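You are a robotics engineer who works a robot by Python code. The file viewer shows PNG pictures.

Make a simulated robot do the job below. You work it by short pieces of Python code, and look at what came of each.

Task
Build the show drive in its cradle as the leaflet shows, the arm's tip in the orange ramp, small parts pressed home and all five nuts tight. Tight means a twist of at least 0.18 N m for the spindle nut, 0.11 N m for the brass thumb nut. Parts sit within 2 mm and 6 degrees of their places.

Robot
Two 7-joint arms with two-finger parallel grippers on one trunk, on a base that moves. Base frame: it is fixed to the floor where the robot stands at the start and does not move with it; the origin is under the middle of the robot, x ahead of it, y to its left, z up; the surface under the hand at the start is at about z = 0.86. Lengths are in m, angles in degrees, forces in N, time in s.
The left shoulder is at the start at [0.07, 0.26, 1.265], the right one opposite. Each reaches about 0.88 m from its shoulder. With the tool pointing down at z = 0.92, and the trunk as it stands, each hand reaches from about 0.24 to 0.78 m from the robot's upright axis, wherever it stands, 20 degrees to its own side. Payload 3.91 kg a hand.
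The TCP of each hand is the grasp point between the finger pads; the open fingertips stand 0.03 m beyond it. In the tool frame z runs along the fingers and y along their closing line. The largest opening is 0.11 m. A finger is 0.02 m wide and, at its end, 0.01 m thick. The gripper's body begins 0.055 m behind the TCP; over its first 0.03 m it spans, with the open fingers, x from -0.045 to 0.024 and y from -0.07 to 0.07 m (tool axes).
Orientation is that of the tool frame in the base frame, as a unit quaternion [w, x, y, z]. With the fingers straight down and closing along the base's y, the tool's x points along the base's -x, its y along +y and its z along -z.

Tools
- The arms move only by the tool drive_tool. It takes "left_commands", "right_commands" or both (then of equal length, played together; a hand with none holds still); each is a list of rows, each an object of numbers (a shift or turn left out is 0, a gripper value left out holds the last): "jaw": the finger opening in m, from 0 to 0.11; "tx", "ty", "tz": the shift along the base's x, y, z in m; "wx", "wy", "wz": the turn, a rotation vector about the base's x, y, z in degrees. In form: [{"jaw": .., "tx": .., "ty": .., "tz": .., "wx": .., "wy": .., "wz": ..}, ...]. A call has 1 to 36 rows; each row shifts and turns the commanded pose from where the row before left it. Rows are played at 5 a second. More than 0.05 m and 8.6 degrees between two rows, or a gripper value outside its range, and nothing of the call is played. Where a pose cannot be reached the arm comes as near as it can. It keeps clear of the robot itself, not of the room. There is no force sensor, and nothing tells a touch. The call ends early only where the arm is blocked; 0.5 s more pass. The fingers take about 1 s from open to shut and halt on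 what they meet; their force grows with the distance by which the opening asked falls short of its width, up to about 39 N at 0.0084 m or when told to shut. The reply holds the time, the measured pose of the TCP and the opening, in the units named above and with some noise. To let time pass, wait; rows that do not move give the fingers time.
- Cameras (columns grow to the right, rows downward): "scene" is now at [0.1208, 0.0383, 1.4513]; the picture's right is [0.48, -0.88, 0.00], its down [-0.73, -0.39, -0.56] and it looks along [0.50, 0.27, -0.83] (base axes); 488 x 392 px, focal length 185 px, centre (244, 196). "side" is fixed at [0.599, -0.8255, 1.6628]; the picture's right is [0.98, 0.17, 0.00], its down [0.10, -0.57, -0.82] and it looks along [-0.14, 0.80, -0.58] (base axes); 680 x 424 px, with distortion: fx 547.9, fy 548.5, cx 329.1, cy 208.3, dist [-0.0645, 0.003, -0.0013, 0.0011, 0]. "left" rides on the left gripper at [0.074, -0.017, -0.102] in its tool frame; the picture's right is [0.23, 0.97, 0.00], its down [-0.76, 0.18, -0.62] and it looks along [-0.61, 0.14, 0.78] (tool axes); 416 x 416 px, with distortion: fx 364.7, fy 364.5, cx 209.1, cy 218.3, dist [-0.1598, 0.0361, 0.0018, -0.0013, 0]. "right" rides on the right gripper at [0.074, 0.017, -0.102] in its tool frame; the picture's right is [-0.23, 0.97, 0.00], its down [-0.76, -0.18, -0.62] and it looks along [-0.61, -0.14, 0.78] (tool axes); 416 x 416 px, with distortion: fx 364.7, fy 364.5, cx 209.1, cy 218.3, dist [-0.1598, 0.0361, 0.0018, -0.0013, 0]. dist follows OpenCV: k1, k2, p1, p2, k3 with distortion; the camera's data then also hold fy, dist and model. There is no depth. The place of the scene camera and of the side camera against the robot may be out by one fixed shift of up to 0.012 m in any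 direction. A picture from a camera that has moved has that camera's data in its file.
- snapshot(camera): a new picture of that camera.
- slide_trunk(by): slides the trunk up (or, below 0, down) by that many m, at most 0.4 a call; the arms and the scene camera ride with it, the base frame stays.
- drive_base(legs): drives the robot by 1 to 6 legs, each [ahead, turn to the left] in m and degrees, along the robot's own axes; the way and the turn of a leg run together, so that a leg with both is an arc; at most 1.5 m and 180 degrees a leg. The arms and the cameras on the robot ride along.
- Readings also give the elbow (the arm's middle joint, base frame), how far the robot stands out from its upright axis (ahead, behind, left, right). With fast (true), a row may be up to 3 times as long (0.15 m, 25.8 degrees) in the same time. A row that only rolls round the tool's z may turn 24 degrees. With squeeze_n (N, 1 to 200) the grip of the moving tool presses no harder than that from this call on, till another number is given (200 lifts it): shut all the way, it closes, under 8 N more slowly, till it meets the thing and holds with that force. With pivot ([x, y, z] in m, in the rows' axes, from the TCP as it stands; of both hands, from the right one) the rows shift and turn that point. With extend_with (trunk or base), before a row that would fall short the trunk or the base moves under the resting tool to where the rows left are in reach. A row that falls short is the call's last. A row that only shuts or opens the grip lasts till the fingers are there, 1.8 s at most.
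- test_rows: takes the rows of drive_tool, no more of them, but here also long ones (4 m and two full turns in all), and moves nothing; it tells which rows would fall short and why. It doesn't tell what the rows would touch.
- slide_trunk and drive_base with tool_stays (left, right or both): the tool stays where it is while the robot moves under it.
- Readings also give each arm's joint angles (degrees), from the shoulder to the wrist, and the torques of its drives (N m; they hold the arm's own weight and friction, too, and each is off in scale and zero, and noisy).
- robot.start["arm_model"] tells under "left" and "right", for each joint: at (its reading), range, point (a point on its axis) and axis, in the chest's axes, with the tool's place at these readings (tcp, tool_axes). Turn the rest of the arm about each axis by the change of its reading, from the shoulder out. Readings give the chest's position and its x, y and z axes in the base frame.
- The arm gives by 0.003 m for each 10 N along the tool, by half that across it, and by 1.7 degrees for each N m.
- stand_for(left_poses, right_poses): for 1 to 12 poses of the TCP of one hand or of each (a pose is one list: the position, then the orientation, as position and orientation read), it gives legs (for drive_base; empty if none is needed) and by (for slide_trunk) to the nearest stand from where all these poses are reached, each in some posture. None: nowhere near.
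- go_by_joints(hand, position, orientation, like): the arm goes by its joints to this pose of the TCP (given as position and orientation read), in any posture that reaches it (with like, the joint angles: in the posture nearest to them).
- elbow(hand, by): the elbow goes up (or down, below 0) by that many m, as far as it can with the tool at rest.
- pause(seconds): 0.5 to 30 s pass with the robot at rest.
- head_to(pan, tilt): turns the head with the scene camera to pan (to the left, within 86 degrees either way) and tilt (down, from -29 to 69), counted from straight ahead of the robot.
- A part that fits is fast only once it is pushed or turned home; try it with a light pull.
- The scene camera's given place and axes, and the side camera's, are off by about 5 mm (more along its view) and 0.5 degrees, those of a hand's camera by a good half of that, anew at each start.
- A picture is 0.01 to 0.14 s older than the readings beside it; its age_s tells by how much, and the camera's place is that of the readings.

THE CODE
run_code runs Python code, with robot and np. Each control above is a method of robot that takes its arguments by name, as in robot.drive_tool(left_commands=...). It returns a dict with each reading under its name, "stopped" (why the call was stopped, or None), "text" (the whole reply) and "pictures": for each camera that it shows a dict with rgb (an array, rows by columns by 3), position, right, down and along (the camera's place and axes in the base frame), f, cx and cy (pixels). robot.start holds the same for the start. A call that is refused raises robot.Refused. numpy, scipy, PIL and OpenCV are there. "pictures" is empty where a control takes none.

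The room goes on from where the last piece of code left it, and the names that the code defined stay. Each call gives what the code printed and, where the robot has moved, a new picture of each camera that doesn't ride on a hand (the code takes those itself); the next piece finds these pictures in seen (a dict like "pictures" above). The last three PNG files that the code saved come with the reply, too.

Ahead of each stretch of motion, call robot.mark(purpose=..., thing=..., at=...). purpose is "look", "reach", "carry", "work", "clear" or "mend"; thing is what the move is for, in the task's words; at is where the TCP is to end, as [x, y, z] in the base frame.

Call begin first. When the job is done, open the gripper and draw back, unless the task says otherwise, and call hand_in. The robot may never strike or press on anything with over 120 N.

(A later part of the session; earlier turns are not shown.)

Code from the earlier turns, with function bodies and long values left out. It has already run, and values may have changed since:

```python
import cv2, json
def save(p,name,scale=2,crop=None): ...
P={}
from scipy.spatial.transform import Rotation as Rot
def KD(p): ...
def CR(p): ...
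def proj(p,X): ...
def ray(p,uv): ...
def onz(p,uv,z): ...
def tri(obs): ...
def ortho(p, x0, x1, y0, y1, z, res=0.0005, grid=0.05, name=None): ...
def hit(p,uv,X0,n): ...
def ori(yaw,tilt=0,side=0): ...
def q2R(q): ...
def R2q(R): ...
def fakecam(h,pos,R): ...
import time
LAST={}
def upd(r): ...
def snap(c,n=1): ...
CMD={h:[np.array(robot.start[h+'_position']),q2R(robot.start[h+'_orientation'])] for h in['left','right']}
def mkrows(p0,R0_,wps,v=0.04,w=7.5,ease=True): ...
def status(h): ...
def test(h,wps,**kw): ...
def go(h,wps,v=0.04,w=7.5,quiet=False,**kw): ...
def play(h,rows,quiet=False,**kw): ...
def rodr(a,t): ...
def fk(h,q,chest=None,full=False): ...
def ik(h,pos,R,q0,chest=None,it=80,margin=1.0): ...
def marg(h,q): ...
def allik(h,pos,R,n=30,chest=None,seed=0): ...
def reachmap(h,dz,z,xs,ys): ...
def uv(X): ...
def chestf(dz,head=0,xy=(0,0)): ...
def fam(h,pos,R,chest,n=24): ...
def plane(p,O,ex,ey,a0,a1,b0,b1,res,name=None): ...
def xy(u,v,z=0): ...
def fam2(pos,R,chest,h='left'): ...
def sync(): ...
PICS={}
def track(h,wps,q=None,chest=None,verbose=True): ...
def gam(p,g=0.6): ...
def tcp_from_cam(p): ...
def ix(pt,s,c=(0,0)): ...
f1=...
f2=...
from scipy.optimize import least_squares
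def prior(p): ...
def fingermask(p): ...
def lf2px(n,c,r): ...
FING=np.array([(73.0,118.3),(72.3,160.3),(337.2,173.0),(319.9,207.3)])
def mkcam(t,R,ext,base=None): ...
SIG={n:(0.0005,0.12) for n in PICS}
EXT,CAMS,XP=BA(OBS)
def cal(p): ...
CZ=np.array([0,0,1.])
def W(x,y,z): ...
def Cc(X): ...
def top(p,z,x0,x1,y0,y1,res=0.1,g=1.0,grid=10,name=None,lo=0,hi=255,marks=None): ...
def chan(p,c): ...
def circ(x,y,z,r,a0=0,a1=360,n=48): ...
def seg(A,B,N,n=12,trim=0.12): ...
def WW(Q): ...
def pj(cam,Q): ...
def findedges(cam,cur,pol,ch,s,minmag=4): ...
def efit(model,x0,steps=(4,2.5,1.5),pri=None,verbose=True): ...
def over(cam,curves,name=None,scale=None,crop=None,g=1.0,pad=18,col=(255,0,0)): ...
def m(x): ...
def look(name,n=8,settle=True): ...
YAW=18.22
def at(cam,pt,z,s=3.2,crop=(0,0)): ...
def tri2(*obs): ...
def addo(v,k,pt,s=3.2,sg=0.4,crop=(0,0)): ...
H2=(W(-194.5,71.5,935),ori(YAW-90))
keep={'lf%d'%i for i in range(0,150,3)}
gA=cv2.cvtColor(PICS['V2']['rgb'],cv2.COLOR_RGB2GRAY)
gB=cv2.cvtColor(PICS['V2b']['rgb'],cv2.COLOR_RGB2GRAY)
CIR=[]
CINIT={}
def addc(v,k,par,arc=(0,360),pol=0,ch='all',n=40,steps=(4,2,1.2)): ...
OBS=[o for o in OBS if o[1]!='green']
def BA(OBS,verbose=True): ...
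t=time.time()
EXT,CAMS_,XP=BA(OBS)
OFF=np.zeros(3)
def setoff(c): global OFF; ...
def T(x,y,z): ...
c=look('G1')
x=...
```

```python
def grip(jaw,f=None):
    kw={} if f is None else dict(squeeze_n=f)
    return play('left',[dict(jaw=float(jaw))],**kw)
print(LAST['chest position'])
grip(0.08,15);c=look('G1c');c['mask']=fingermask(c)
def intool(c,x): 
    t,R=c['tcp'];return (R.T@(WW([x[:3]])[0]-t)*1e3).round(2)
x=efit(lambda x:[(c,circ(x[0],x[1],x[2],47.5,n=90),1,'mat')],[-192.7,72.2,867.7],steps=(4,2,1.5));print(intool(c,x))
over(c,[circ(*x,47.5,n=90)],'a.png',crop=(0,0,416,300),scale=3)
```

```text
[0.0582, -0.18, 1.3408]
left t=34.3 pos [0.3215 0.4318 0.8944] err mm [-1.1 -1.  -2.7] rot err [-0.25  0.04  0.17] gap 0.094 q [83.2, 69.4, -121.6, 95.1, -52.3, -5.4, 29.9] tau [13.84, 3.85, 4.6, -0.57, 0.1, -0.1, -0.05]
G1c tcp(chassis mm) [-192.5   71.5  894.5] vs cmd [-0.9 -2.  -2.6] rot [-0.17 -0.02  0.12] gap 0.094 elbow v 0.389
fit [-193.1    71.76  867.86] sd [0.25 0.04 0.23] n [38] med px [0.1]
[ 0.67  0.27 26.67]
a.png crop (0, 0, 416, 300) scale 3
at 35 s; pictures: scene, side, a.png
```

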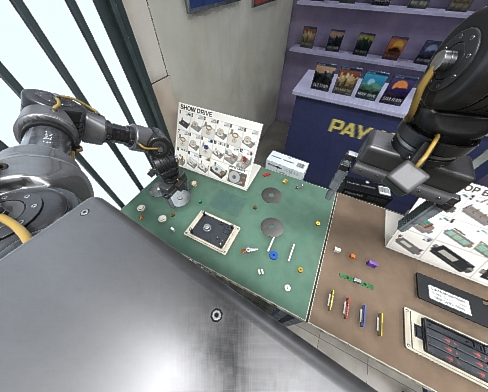

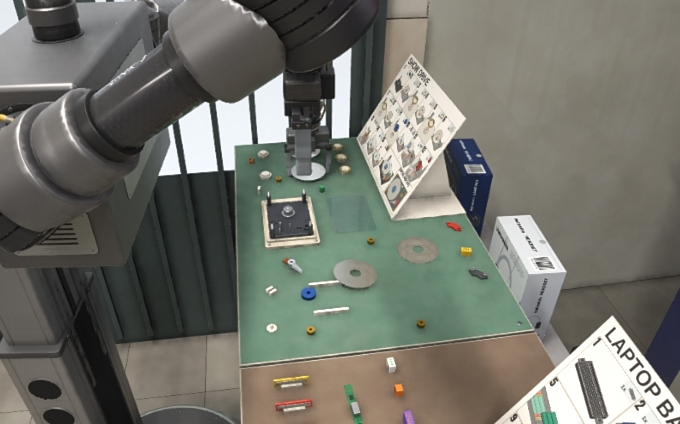

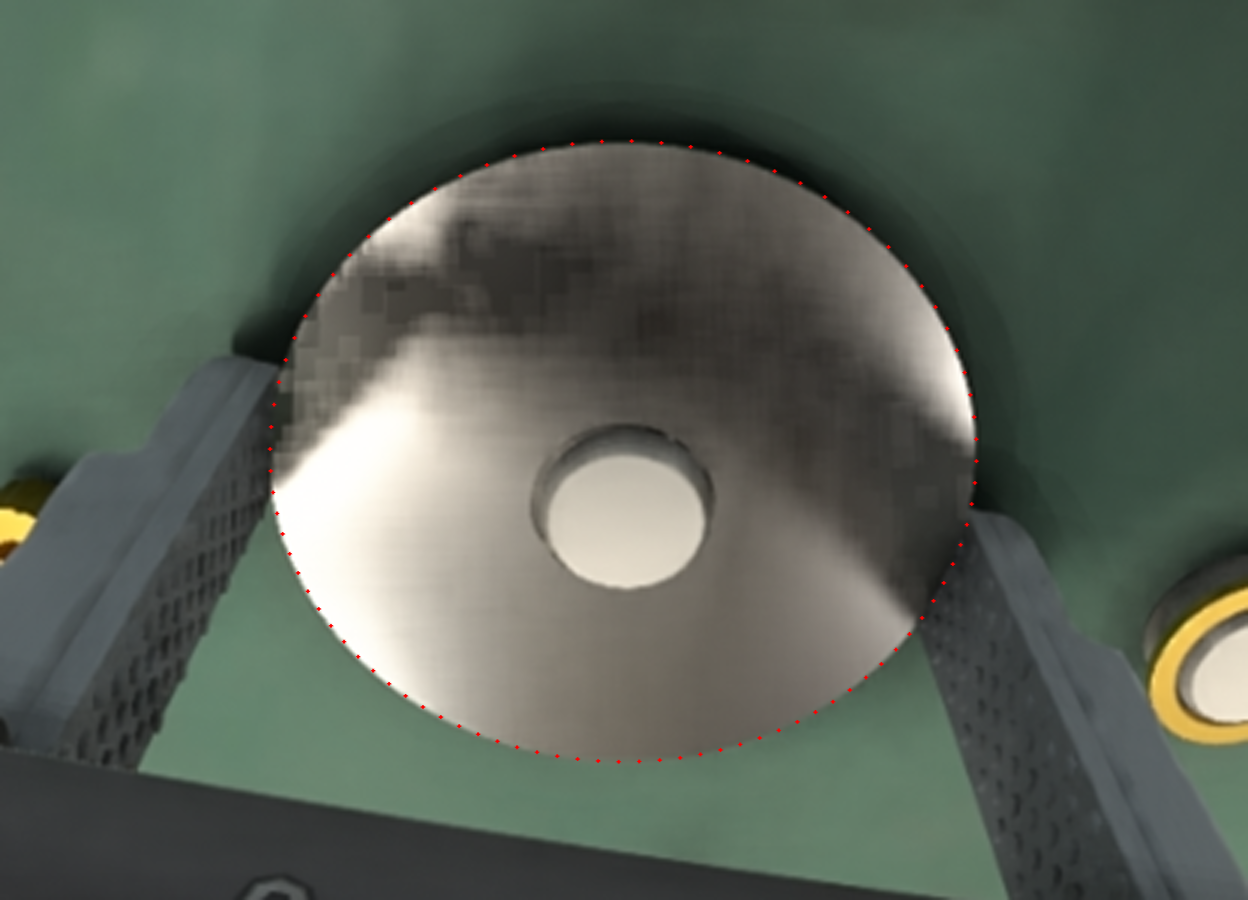

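```python
robot.mark(purpose='carry',thing='platter 1',at=W(0.3,-1.2,899).tolist())
setoff(CAMS['G1c']);OFF=np.array([-0.8,-1.5,-1.8])*1e-3
p0=CMD['left'][0].copy()
wps=[(p0+[0,0,0.012],None,None,0.012),(p0+[0,0,0.04],None,None,0.03),(T(-160,59,953),None),(T(-15,4,953),None),(T(1.5,-1.2,946),None),(T(1.5,-1.2,926),None,None,0.02)]
go('left',wps);c=look('P1a');c['mask']=fingermask(c)
save(gam(c,0.8),'l.png',3.2,(0,0,416,310))
```

```text
left t=37.3 pos [0.3129 0.2247 0.9271] err mm [-1.2 -0.6 -0.7] rot err [-0.07 -0.09  0.17] gap 0.094 q [81.2, 54.1, -118.2, 127.3, -63.4, -24.8, 73.8] tau [15.58, 3.05, 3.68, 2.09, 0.0, 0.0, -0.03]
P1a tcp(chassis mm) [  0.2  -1.4 926.7] vs cmd [-1.4 -0.3 -1.1] rot [-0.19 -0.08  0.13] gap 0.094 elbow v 0.327
at 38 s; pictures: scene, side, l.png
```

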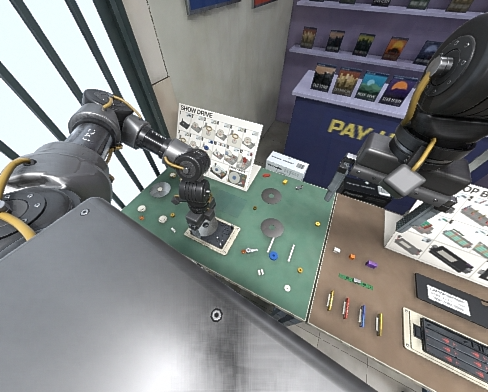

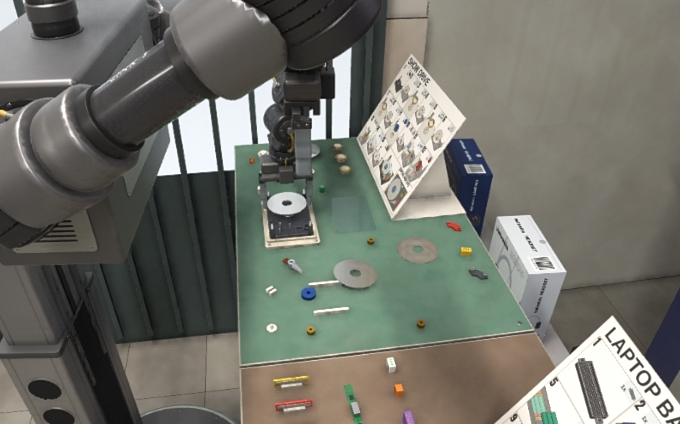

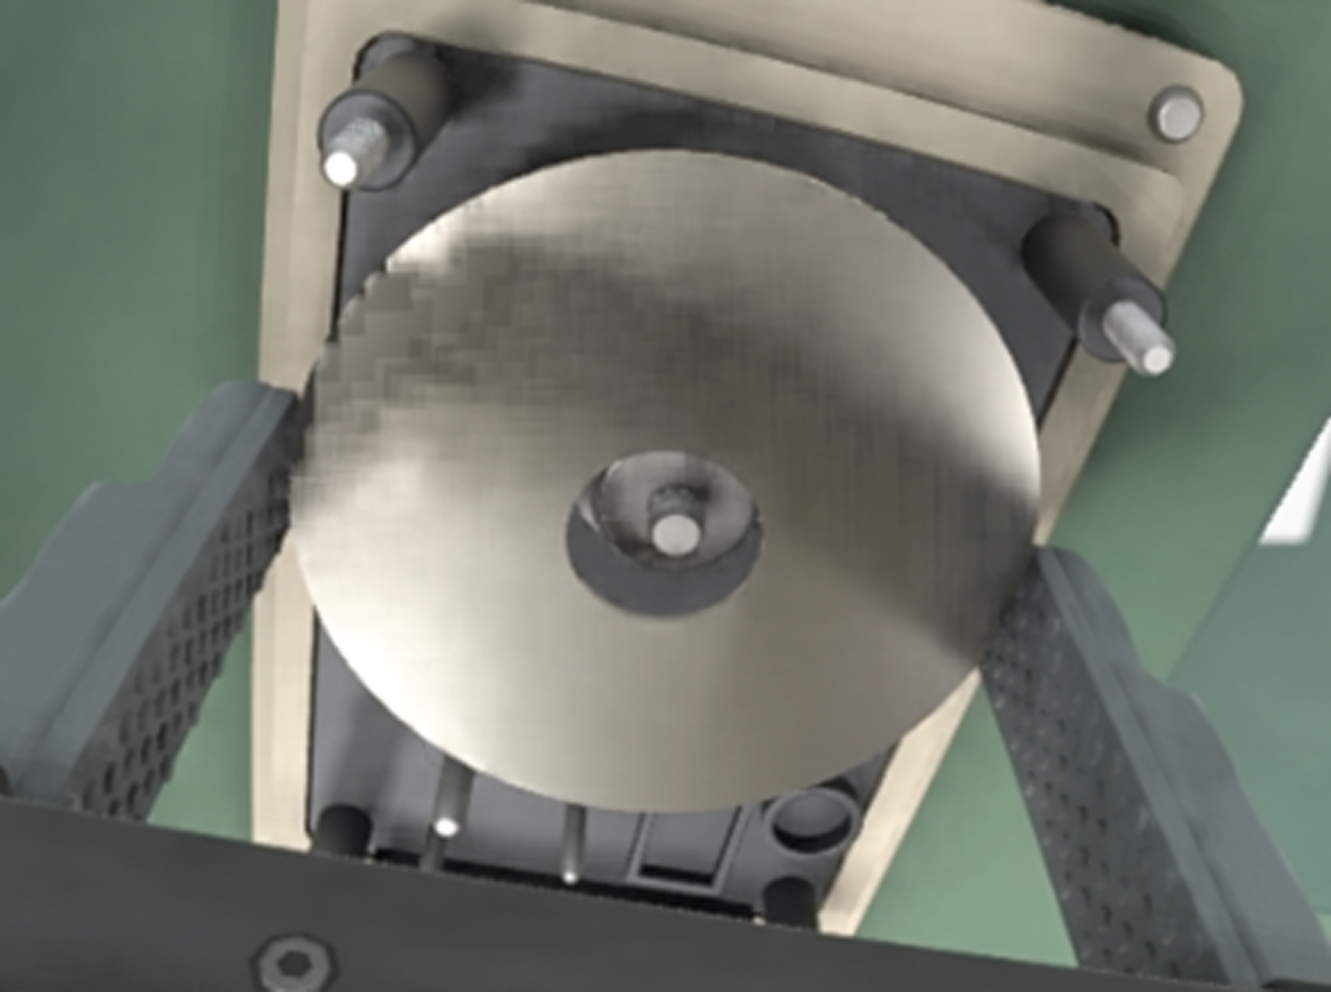

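```python
for k,pt in dict(stNL=(340,168),stFL=(1156,360),scFL=(1179,117),sp=(676,535),piv=(446,826),m1=(570,877)).items(): addo('P1a',k,pt,sg=0.35)
for k in ['m1','m2','stFR','stNR','scFR','scNR']:
    u=np.array([ix(f2[k],3.2)],np.float32); u2,st,_=cv2.calcOpticalFlowPyrLK(gA,gB,u,None,winSize=(11,11),maxLevel=1); OBS.append(('V2b',k,u2[0].astype(float),0.4))
addc('G1','plat1',(-192.7,72.2,867.7,47.5),pol=1,ch='mat',n=60)
addo('G1','peg1',(625,518),s=3,sg=0.5)
import inspect
RPRI={'plat1':(47.5,0.08)}
src_BA='''
def BA(OBS,verbose=True):
    vs=sorted({o[0] for o in OBS}|{q[0] for q in CIR});cnt={}
    for o in OBS: cnt[o[1]]=cnt.get(o[1],0)+1
    OBS=[o for o in OBS if cnt[o[1]]>1]
    ids=sorted({o[1] for o in OBS});cs=sorted({q[1] for q in CIR});pr={v:prior(PICS[v]) for v in vs}
    X0=np.array([tri([(PICS[o[0]],o[2]) for o in OBS if o[1]==i])[0] for i in ids]);C0_=np.array([CINIT[k] for k in cs])
    per={v:([ids.index(o[1]) for o in OBS if o[0]==v],np.array([o[2] for o in OBS if o[0]==v]),np.array([o[3] for o in OBS if o[0]==v])) for v in vs}
    idc=dict(P['left']);idc['position']=np.zeros(3);idc['right'],idc['down'],idc['along']=np.eye(3)
    rays=[ray(idc,q[2]) for q in CIR];n0=8+6*len(vs);n1=n0+3*len(ids)
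    def un(x):
        ext=np.r_[x[:3]*1e-3,np.radians(x[3:6])];cams={}
        for i,v in enumerate(vs):
            d=x[8+6*i:14+6*i];cams[v]=mkcam(pr[v][0]+d[:3]*1e-3,Rot.from_rotvec(d[3:],degrees=True).as_matrix()@pr[v][1],ext,PICS[v])
        return ext,cams,X0+x[n0:n1].reshape(-1,3)*1e-3,C0_+x[n1:].reshape(-1,4)
    def f(x):
        ext,cams,X,Cs=un(x);r=[x[:3]/2.0,x[3:6]/0.3,[x[6]/0.5,x[7]/0.4]]
        r.append([(Cs[cs.index(k),3]-a)/b for k,(a,b) in RPRI.items() if k in cs])
        for i,v in enumerate(vs):
            d=x[8+6*i:14+6*i];s=SIG.get(v,(0.0005,0.12));r+=[d[:3]*1e-3/s[0],d[3:]/s[1]]
            ii,u,sg=per[v]
            if len(ii): r.append(((proj(cams[v],X[ii])-u)/sg[:,None]).ravel())
        for q,d in zip(CIR,rays):
            c=cams[q[0]];cc=Cs[cs.index(q[1])];D=d@np.array([c['right'],c['down'],c['along']]);t=(cc[2]-c['position'][2]*1e3)/D[:,2]
            Q=c['position']*1e3+D*t[:,None];r.append((np.hypot(Q[:,0]-cc[0],Q[:,1]-cc[1])-cc[3])*365/t/0.5)
        w=0.0095+x[6]*1e-3;z=0.03+x[7]*1e-3
        r.append(((proj(mkcam(np.zeros(3),np.eye(3),ext),[[w,-0.055,z],[-w,-0.055,z],[w,0.055,z],[-w,0.055,z]])-FING)/0.35).ravel())
        return np.concatenate(r)
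    s=least_squares(f,np.zeros(n1+4*len(cs)),loss='soft_l1',f_scale=2.0,max_nfev=25)
    ext,cams,X,Cs=un(s.x);sd=np.sqrt(np.diag(np.linalg.pinv(s.jac.T@s.jac)))
    if verbose:
        print('ext',s.x[:8].round(2),'sd',sd[:8].round(2),'rms',np.sqrt(np.mean(s.fun**2)).round(2),'fing',(s.fun[-8:]*0.35).round(2))
        for i,v in enumerate(vs): print(v,s.x[8+6*i:14+6*i].round(2))
        for i,k in enumerate(cs): print(k,Cc(Cs[i,:3]*1e-3)[0].round(2),Cs[i,3].round(2),'sd',sd[n1+4*i:n1+4*i+4].round(2))
        for i,k in enumerate(ids):
            if not k.startswith('lf'): print(k,Cc(X[i])[0].round(2))
    XP=dict(zip(ids,X));XP.update({k:Cs[i]*1e-3 for i,k in enumerate(cs)})
    return ext,cams,XP
'''
exec(src_BA)
EXT,CAMS_,XP=BA(OBS);CAMS.update(CAMS_)
c=CAMS['P1a'];c['mask']=fingermask(c)
x=efit(lambda x:[(c,circ(x[0],x[1],x[2],47.5,-65,65,n=40),0,'all'),(c,circ(x[0],x[1],x[2],47.5,115,245,n=40),0,'all')],[-0.5,-1.2,900],steps=(4,2,1.5));print(intool(c,x),Cc(c['tcp'][0]))
hx=efit(lambda y:[(c,circ(y[0],y[1],x[2],y[2],-120,120),1,'g')],[x[0],x[1],12.5],steps=(3,1.5))
over(c,[circ(*x,47.5,n=90),circ(x[0],x[1],x[2],12.5)],'a.png',crop=(0,0,416,300),scale=3)
```

```text
G1 plat1 [-192.61   72.22   47.47] 28
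ext [ 0.11  0.23  1.09 -0.22  0.13  0.11 -0.02 -0.05] sd [0.36 0.42 0.48 0.12 0.14 0.09 0.09 0.39] rms 0.43 fing [ 0.23  0.15  0.05 -0.09 -0.16  0.01 -0.29  0.29]
G1 [-0.03  0.03  0.28  0.03 -0.01  0.  ]
H1 [ 1.29 -0.62  0.18 -0.07 -0.07  0.02]
H2 [-0.57  0.13  0.07  0.   -0.02 -0.01]
L0 [-0.01  0.08  0.07  0.05  0.02 -0.02]
L1 [ 0.03 -0.08 -0.08 -0.02 -0.01 -0.02]
LA [-0.99  0.26  0.26 -0.12  0.05 -0.01]
LB [ 0.02 -0.36  0.32 -0.2  -0.09  0.17]
P1a [-1.09  0.6  -0.86 -0.07  0.07  0.04]
V1 [-0.54  1.63 -0.2  -0.08 -0.01  0.29]
V2b [ 0.55 -0.2   0.15  0.05 -0.04 -0.02]
flange [  1.37  -0.06 872.67] 16.29 sd [0.43 0.5  0.93 0.09]
greent [-101.33   97.32  873.23] 6.62 sd [0.39 0.43 0.67 0.05]
hubtop [  1.56  -0.12 884.71] 10.72 sd [0.43 0.49 0.87 0.06]
plat1 [-192.76   72.2   868.2 ] 47.46 sd [0.35 0.4  0.6  0.08]
m1 [ 71.33  -1.66 891.24]
peg1 [-192.7    72.36  870.78]
piv [ 64.59 -23.59 890.74]
pivb [ 64.54 -23.57 870.32]
scFL [-62.77  53.43 866.73]
scNL [-62.11 -54.23 867.12]
sp [  1.22   0.07 892.74]
stFL [-41.73  43.86 907.9 ]
stNL [-41.28 -44.1  908.49]
fit [ -1.21  -2.18 899.35] sd [0.04 0.03 0.05] n [38, 38] med px [0.09, 0.24]
[ 0.58  0.1  26.5 ] [[ -0.7484612   -2.24453961 925.84310146]]
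fit [-1.62 -2.35 12.24] sd [0.06 0.03 0.04] n [48] med px [0.22]
a.png crop (0, 0, 416, 300) scale 3
at 38 s; pictures: a.png
```

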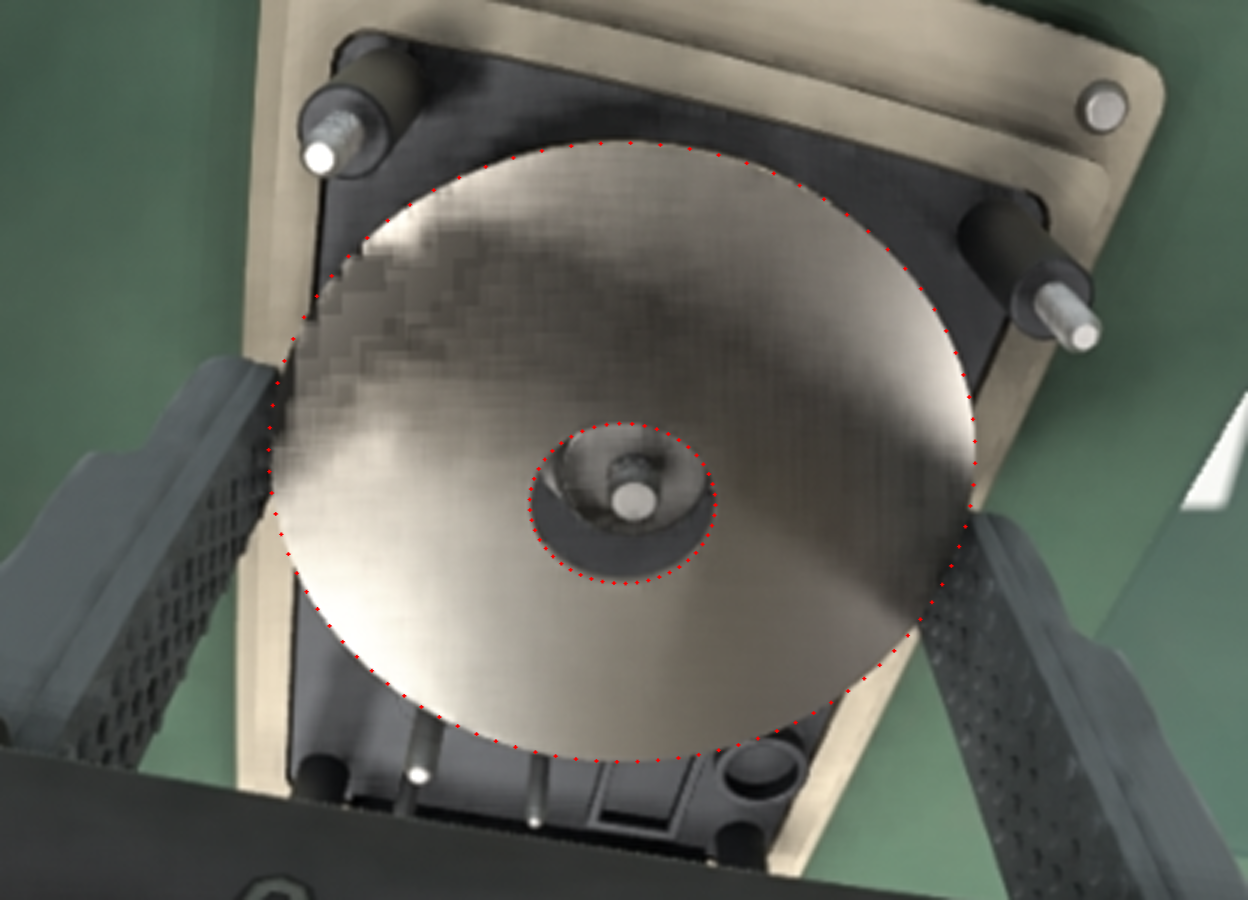

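```python
CO=(XP['flange'][:3]+XP['hubtop'][:3]+XP['sp'])/3;CO[2]=0
c1,c2,c3=CAMS['V1'],CAMS['V2b'],CAMS['P1a']
for c in(c1,c2,c3): c['mask']=fingermask(c)
for k,z in [('scFR',866.9),('scNR',866.9),('stFR',908.2),('stNR',908.2),('m2',891.2)]:
    u=[o[2] for o in OBS if o[0]=='V2b' and o[1]==k][0];print(k,Cc(onz(c2,u,z*1e-3))[0].round(2))
for k in ['scFL','scNL','stFL','stNL','sp','piv','m1']: print(k,Cc(XP[k])[0].round(2))
a=top(c2,869.7,-80,125,-70,70,0.16,name='a.png',g=0.8);b=top(c1,869.7,-80,125,-70,70,0.16,name='b.png',g=0.8);top(c3,869.7,-80,125,-70,70,0.16,name='c.png',g=0.8);
```

```text
scFR [109.36  54.55 866.9 ]
scNR [110.   -52.82 866.9 ]
stFR [ 88.71  44.37 908.2 ]
stNR [ 88.83 -43.42 908.2 ]
m2 [ 86.26 -26.37 891.2 ]
scFL [-64.16  53.47 866.73]
scNL [-63.49 -54.19 867.12]
stFL [-43.11  43.89 907.9 ]
stNL [-42.66 -44.06 908.49]
sp [ -0.17   0.1  892.74]
piv [ 63.21 -23.55 890.74]
m1 [ 69.95  -1.62 891.24]
at 38 s; pictures: a.png, b.png, c.png
```

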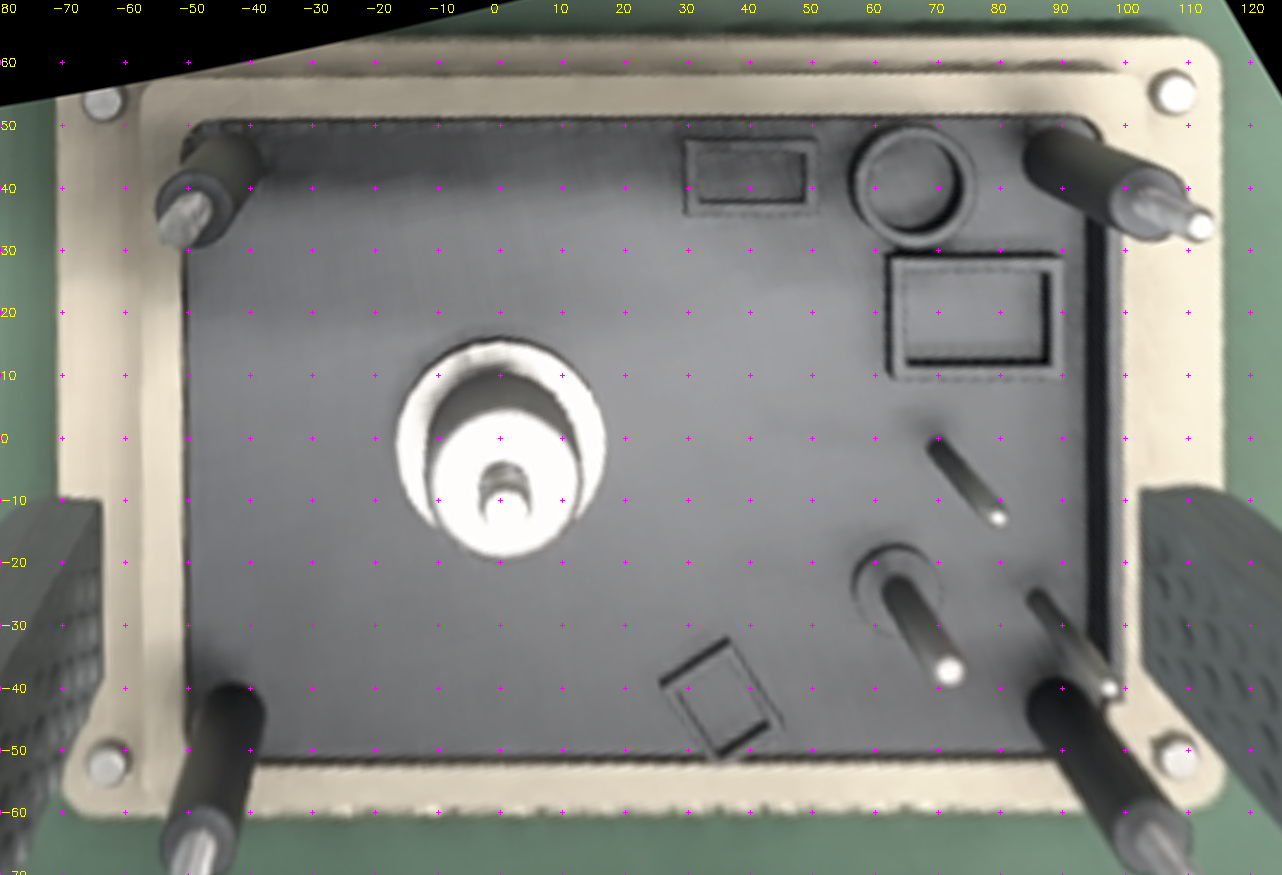

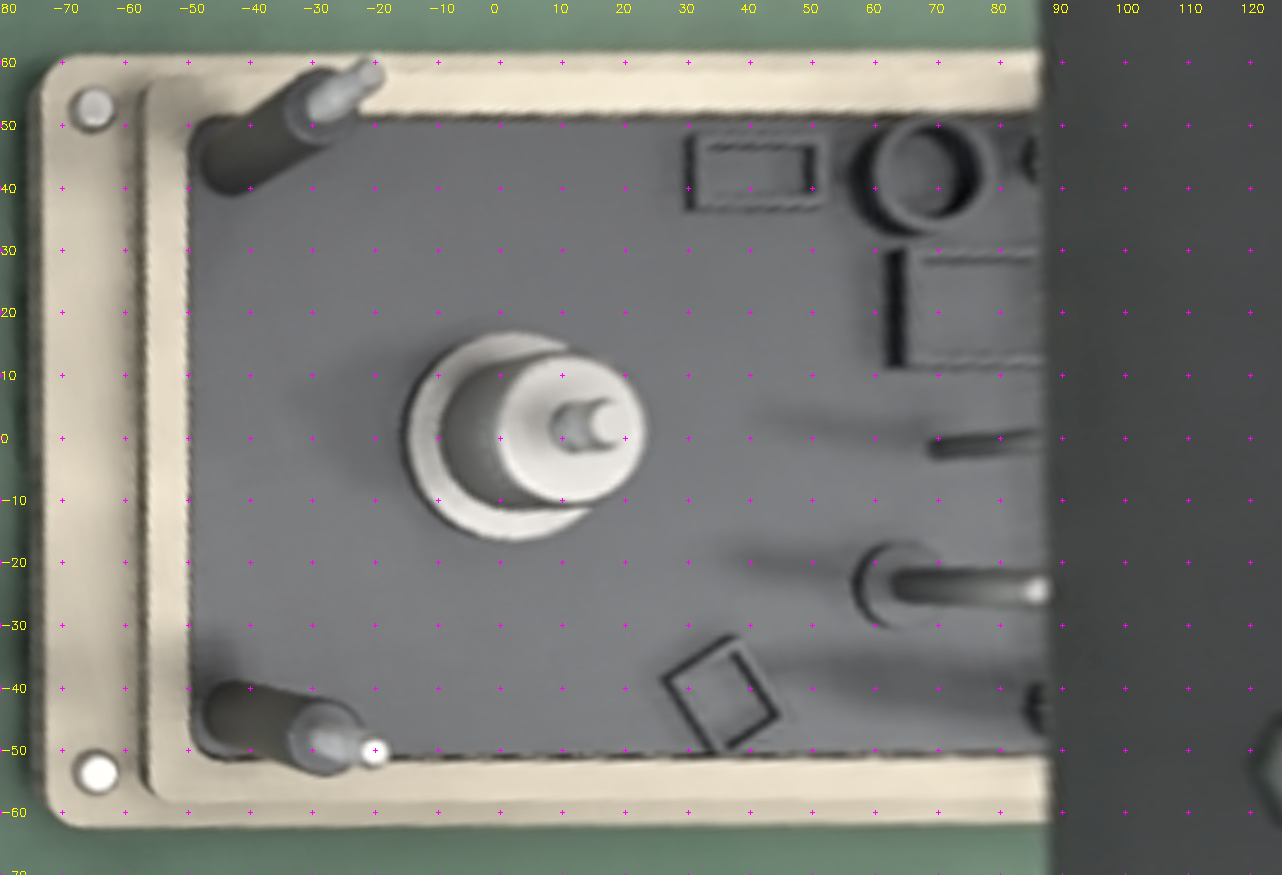

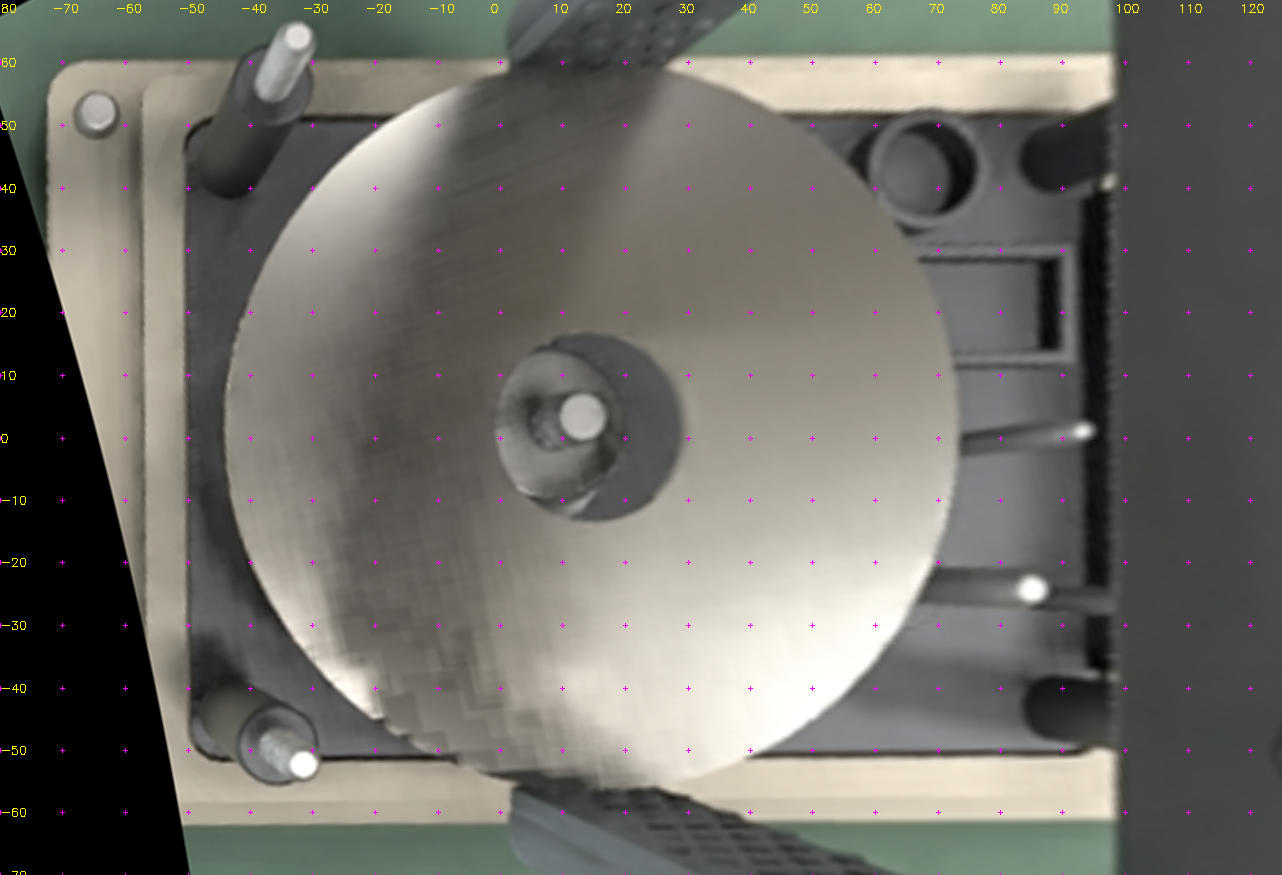

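```python
CA=np.radians(18.5);YAW=18.5
CX=np.array([np.sin(CA),-np.cos(CA),0]);CY=np.array([np.cos(CA),np.sin(CA),0])
def mkmask(c,extra=()):
    m=np.ones((416,416),np.uint8)*255;tcam=mkcam(np.zeros(3),np.eye(3),EXT);g=c['gap']/2
    cv2.fillPoly(m,[np.array([(0,244),(200,269),(416,304),(416,416),(0,416)])],0)
    for s in(-1,1):
        Q=[(sx*0.0108,s*(g+dy),z) for sx in(-1,1) for dy,z in[(-0.0012,0.031),(0.011,0.031),(0.02,0.008),(-0.0012,-0.02),(0.024,-0.02)]]
        cv2.fillConvexPoly(m,cv2.convexHull(np.round(proj(tcam,Q)).astype(np.int32)),0)
    for Q in extra:
        u=pj(c,Q);u=u[np.abs(u).max(1)<3000];h=cv2.convexHull(np.round(u).astype(np.int32));cv2.fillConvexPoly(m,h,0);cv2.polylines(m,[h],True,0,7)
    c['mask']=m;return m
def cyl(x,y,z0,z1,r): return np.vstack([circ(x,y,z0,r,n=16)[0],circ(x,y,z1,r,n=16)[0]])
POSTS=[(-43,44),(-43,-44),(89,44),(89,-44)]
def moved(c,d):
    t,R=c['tcp'];return mkcam(t+(d[0]*CX+d[1]*CY+d[2]*CZ)*1e-3,Rot.from_rotvec(d[3:6],degrees=True).as_matrix()@R,EXT,c)
# model parameters
M0=dict(iy=51.5,ix=-50.6,iz=869.5,oy=62.0,ox0=-72.,ox1=118.,oz=865.,cy=0.,ca=0.,sz=908.2,sr=1.75,scx0=-63.85,scx1=109.7,scy=53.8,scz=866.9,scr=2.9,pz=897.,pr=5.2,px=63.1,py=-23.85,pvz=890.7,pvr=1.7,spz=892.7,spr=3.0)
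MK=list(M0)
def cmodel(M,use):
    out=[];cy=lambda x:M['cy']+M['ca']*x/100
    if 'in' in use:
        for s in(-1,1): out.append((seg((-36,s*M['iy']+cy(-36),M['iz']),(82,s*M['iy']+cy(82),M['iz']),(0,s,0),30,0),1,'g'))
        out.append((seg((M['ix']+M['ca']*0.36,-36,M['iz']),(M['ix']-M['ca']*0.36,36,M['iz']),(-1,0,0),20,0),1,'g'))
    if 'out' in use:
        for s in(-1,1): out.append((seg((-62,s*M['oy']+cy(-62),M['oz']),(108,s*M['oy']+cy(108),M['oz']),(0,s,0),34,0),-1,'g'))
        for k,s in(('ox0',-1),('ox1',1)): out.append((seg((M[k]+M['ca']*0.52,-52,M['oz']),(M[k]-M['ca']*0.52,52,M['oz']),(s,0,0),22,0),-1,'g'))
    if 'stud' in use:
        for x,y in POSTS: out.append((circ(x,y,M['sz'],M['sr'],n=12),-1,'g'))
    if 'piv' in use: out.append((circ(M['px'],M['py'],M['pvz'],M['pvr'],n=12),-1,'g'))
    if 'sp' in use: out.append((circ(0,0,M['spz'],M['spr'],n=16),-1,'g'))
    if 'hub' in use: out.append((circ(0,0,884.7,10.72,n=30),-1,'g'))
    return out
postocc=[cyl(x,y,869,897,5.5) for x,y in POSTS]
def vis(c,extra=(),posts=True):
    mkmask(c,extra);c2_=dict(c);mkmask(c2_,list(extra)+postocc+[cyl(x,y,897,908,2.5) for x,y in POSTS]);c['mask2']=c2_['mask']
def withmask(c,cur):
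    if cur[0][0,2]<872: d=dict(c);d['mask']=c['mask2'];return d
    return c
plat_occ=[cyl(-2.6,-2.1,898,899.4,47.5)]
vis(c1);vis(c2);vis(c3,plat_occ)
USE={0:('in','out','stud','hub'),1:('in','out','stud','piv','hub'),2:('in','out','stud','piv')}
free=['iy','ix','iz','oy','ox0','ox1','oz','cy','ca','sz','sr','px','py','pvz','pvr']
def m(x):
    M=dict(M0);M.update(zip(free,x));o=[]
    for i,c in enumerate((c1,c2,c3)):
        cc=moved(c,x[len(free)+6*i:len(free)+6*i+6]);o+=[(withmask(cc,cur),cur,pol,ch) for cur,pol,ch in cmodel(M,USE[i])]
    return o
nf=len(free)
x=efit(m,[M0[k] for k in free]+[0]*18,steps=(3,2,1.2),pri=lambda y:np.r_[y[nf:]/np.tile([0.3,0.3,0.3,0.06,0.06,0.1],3),(y[9]-908.2)/0.3])
MOD=dict(M0);MOD.update(zip(free,x));print({k:round(float(v),2) for k,v in MOD.items()})
for i,n in enumerate(['V1','V2b','P1a']):
    CAMS[n]=moved(CAMS[n],x[nf+6*i:nf+6*i+6]);over(CAMS[n],[q[0] for q in cmodel(MOD,USE[i]+('sp',))],'abc'[i]+'.png',crop=(0,0,416,300),scale=3)
```

```text
fit [ 51.63 -50.71 870.73  62.93 -71.94 118.23 865.71   0.09   0.08 908.76   1.49  63.23 -24.02 891.11   1.67  -0.26  -0.11   0.09   0.    -0.03   0.06  -0.11
  -0.12   0.07  -0.03  -0.16  -0.01  -0.12  -0.2    0.6    0.08  -0.14  -0.06] sd [0.03 0.04 0.11 0.04 0.05 0.14 0.11 0.05 0.05 0.09 0.02 0.11 0.08 0.16 0.04 0.09 0.1  0.14 0.05 0.05 0.03 0.09 0.08 0.11 0.04 0.06 0.03 0.04 0.05 0.1  0.05
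 0.07 0.03] n [22, 22, 20, 28, 24, 22, 0, 9, 12, 0, 0, 30, 29, 30, 18, 26, 23, 13, 10, 2, 11, 11, 12, 12, 30, 13, 12, 19, 18, 21, 4, 0, 12, 12, 0, 0, 12] med px [0.09, 0.01, 0.12, 0.1, 0.01, 0.05, None, 0.29, 0.15, None, None, 0.2, 0.01, 0.08, 0.1, 0.1, 0.13, 0.01, 0.01, 0.31, 0.2, 0.13, 0.11, 0.04, 0.21, 0.09, 0.1, 0.12, 0.1, 0.1, 0.82, None, 0.12, 0.16, None, None, 0.15]
{'iy': 51.63, 'ix': -50.71, 'iz': 870.73, 'oy': 62.93, 'ox0': -71.94, 'ox1': 118.23, 'oz': 865.71, 'cy': 0.09, 'ca': 0.08, 'sz': 908.76, 'sr': 1.49, 'scx0': -63.85, 'scx1': 109.7, 'scy': 53.8, 'scz': 866.9, 'scr': 2.9, 'pz': 897.0, 'pr': 5.2, 'px': 63.23, 'py': -24.02, 'pvz': 891.11, 'pvr': 1.67, 'spz': 892.7, 'spr': 3.0}
a.png crop (0, 0, 416, 300) scale 3
b.png crop (0, 0, 416, 300) scale 3
c.png crop (0, 0, 416, 300) scale 3
at 38 s; pictures: a.png, b.png, c.png
```

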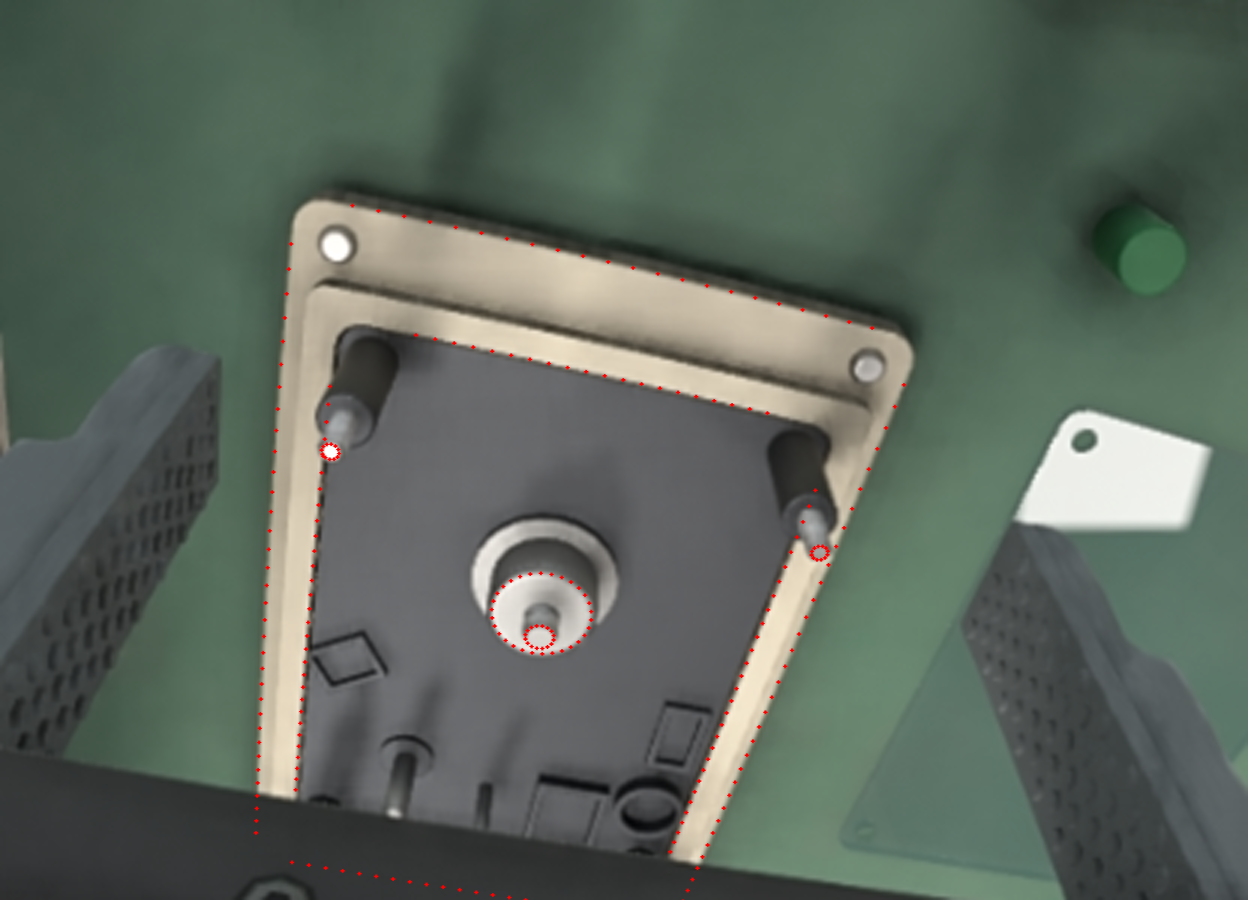

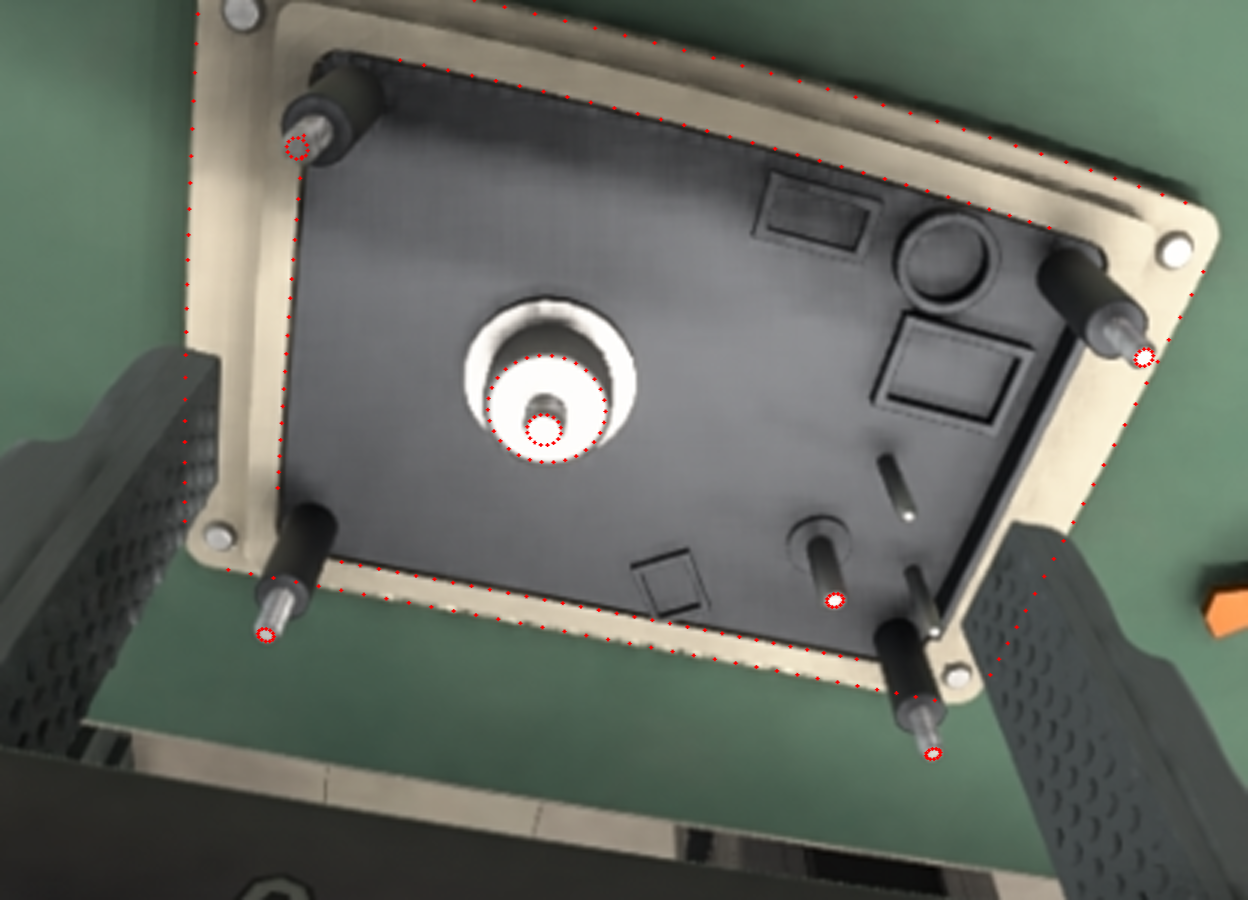

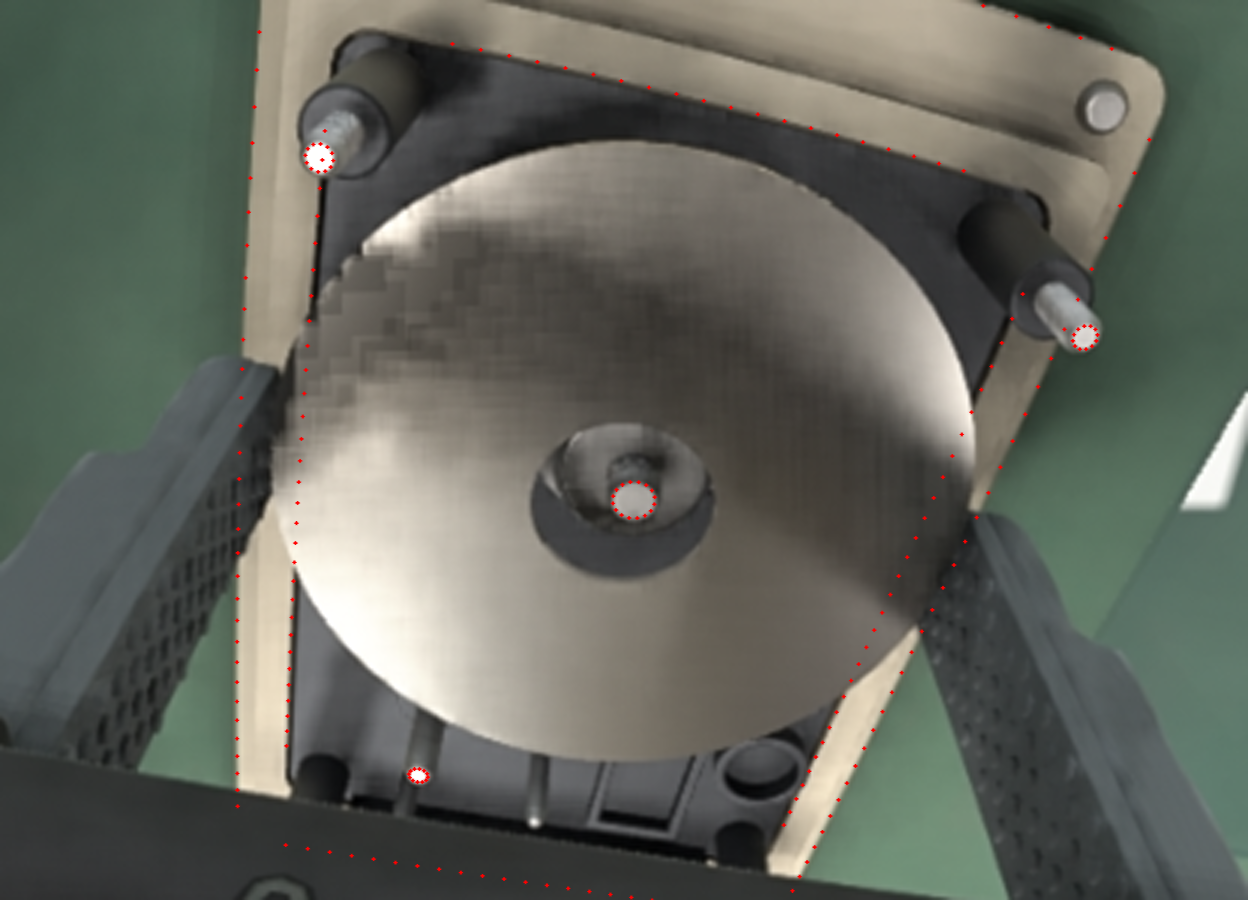

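```python
def loc(c,occ=(),use=('in','out','stud','piv'),extra=None,name=None,steps=(5,3,1.5,1.2),verbose=True):
    vis(c,occ)
    def m(x):
        cc=moved(c,x);return [(withmask(cc,cur),cur,pol,ch) for cur,pol,ch in cmodel(MOD,use)+(extra or [])]
    x=efit(m,[0]*6,steps=steps,pri=lambda y:y/np.array([1.5,1.5,1.5,0.12,0.12,0.15]),verbose=verbose)
    cc=moved(c,x);t,R=cc['tcp']
    print('  located tcp',Cc(t)[0].round(2),'tilt/yaw',Rot.from_matrix(R@ori(YAW).T).as_euler('xyz',degrees=True).round(2))
    if name: over(cc,[q[0] for q in cmodel(MOD,use)+(extra or [])],name,crop=(0,0,416,300),scale=3)
    return cc
def held(c,pt): t,R=c['tcp'];return Cc(t+R@np.array(pt)*1e-3)[0]
def fitplat(c,x0,arcs=((-65,65),(115,245)),steps=(4,2,1.5)):
    c=dict(c);mkmask(c)
    x=efit(lambda x:[(c,circ(x[0],x[1],x[2],47.5,*a,n=40),0,'all') for a in arcs],x0,steps=steps);print('  in tool',intool(c,x));return x
c=CAMS['P1a'];x=fitplat(c,held(c,(0.58,0.1,26.5)));PT=intool(c,x)
def rel(d,R=None,jaw=None,v=0.02): return (CMD['left'][0]+(d[0]*CX+d[1]*CY+d[2]*CZ)*1e-3,R,jaw,v)
d=np.array([0,0,888.5])-x;print(d)
go('left',[rel(d,ori(YAW-90),v=0.007)]);c=look('P1b')
c=loc(c,[cyl(*held(c,PT)[:2],held(c,PT)[2]-1.5,held(c,PT)[2],47.5)],use=('in','out','stud','piv','sp'));x=fitplat(c,held(c,PT))
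over(c,[circ(x[0],x[1],x[2],12.3),circ(0,0,884.7,10.72),circ(0,0,892.7,3,n=16)],'a.png');
```

```text
fit [ -2.74  -2.21 899.9 ] sd [0.03 0.03 0.05] n [36, 39] med px [0.1, 0.21]
  in tool [ 0.58  0.14 26.53]
[  2.73511574   2.20967402 -11.40489706]
left t=38.6 pos [0.3165 0.2222 0.9136] err mm [-0.6 -1.2 -2.8] rot err [-0.23 -0.12 -0.11] gap 0.094 q [79.4, 53.0, -118.0, 125.3, -62.2, -25.6, 72.8] tau [14.8, 2.89, 3.99, 1.58, 0.16, -0.01, -0.12]
P1b tcp(chassis mm) [  2.7   1.3 914.4] vs cmd [-0.7 -1.3 -2. ] rot [-0.26 -0.08 -0.21] gap 0.094 elbow v 0.319
fit [-0.74 -1.09  0.2   0.11 -0.09  0.02] sd [0.02 0.04 0.04 0.04 0.04 0.02] n [19, 13, 19, 13, 19, 2, 0, 12, 12, 0, 0, 0, 0] med px [0.1, 0.1, 0.2, 0.1, 0.1, 0.29, None, 0.1, 0.2, None, None, None, None]
  located tcp [  1.93   0.17 914.58] tilt/yaw [  0.17  -0.15 -90.19]
fit [  1.47   0.4  888.02] sd [0.03 0.03 0.05] n [40, 39] med px [0.1, 0.11]
  in tool [ 0.55  0.18 26.55]
a.png crop (158, 119, 255, 211) scale 10.309
at 39 s; pictures: scene, side, a.png
```

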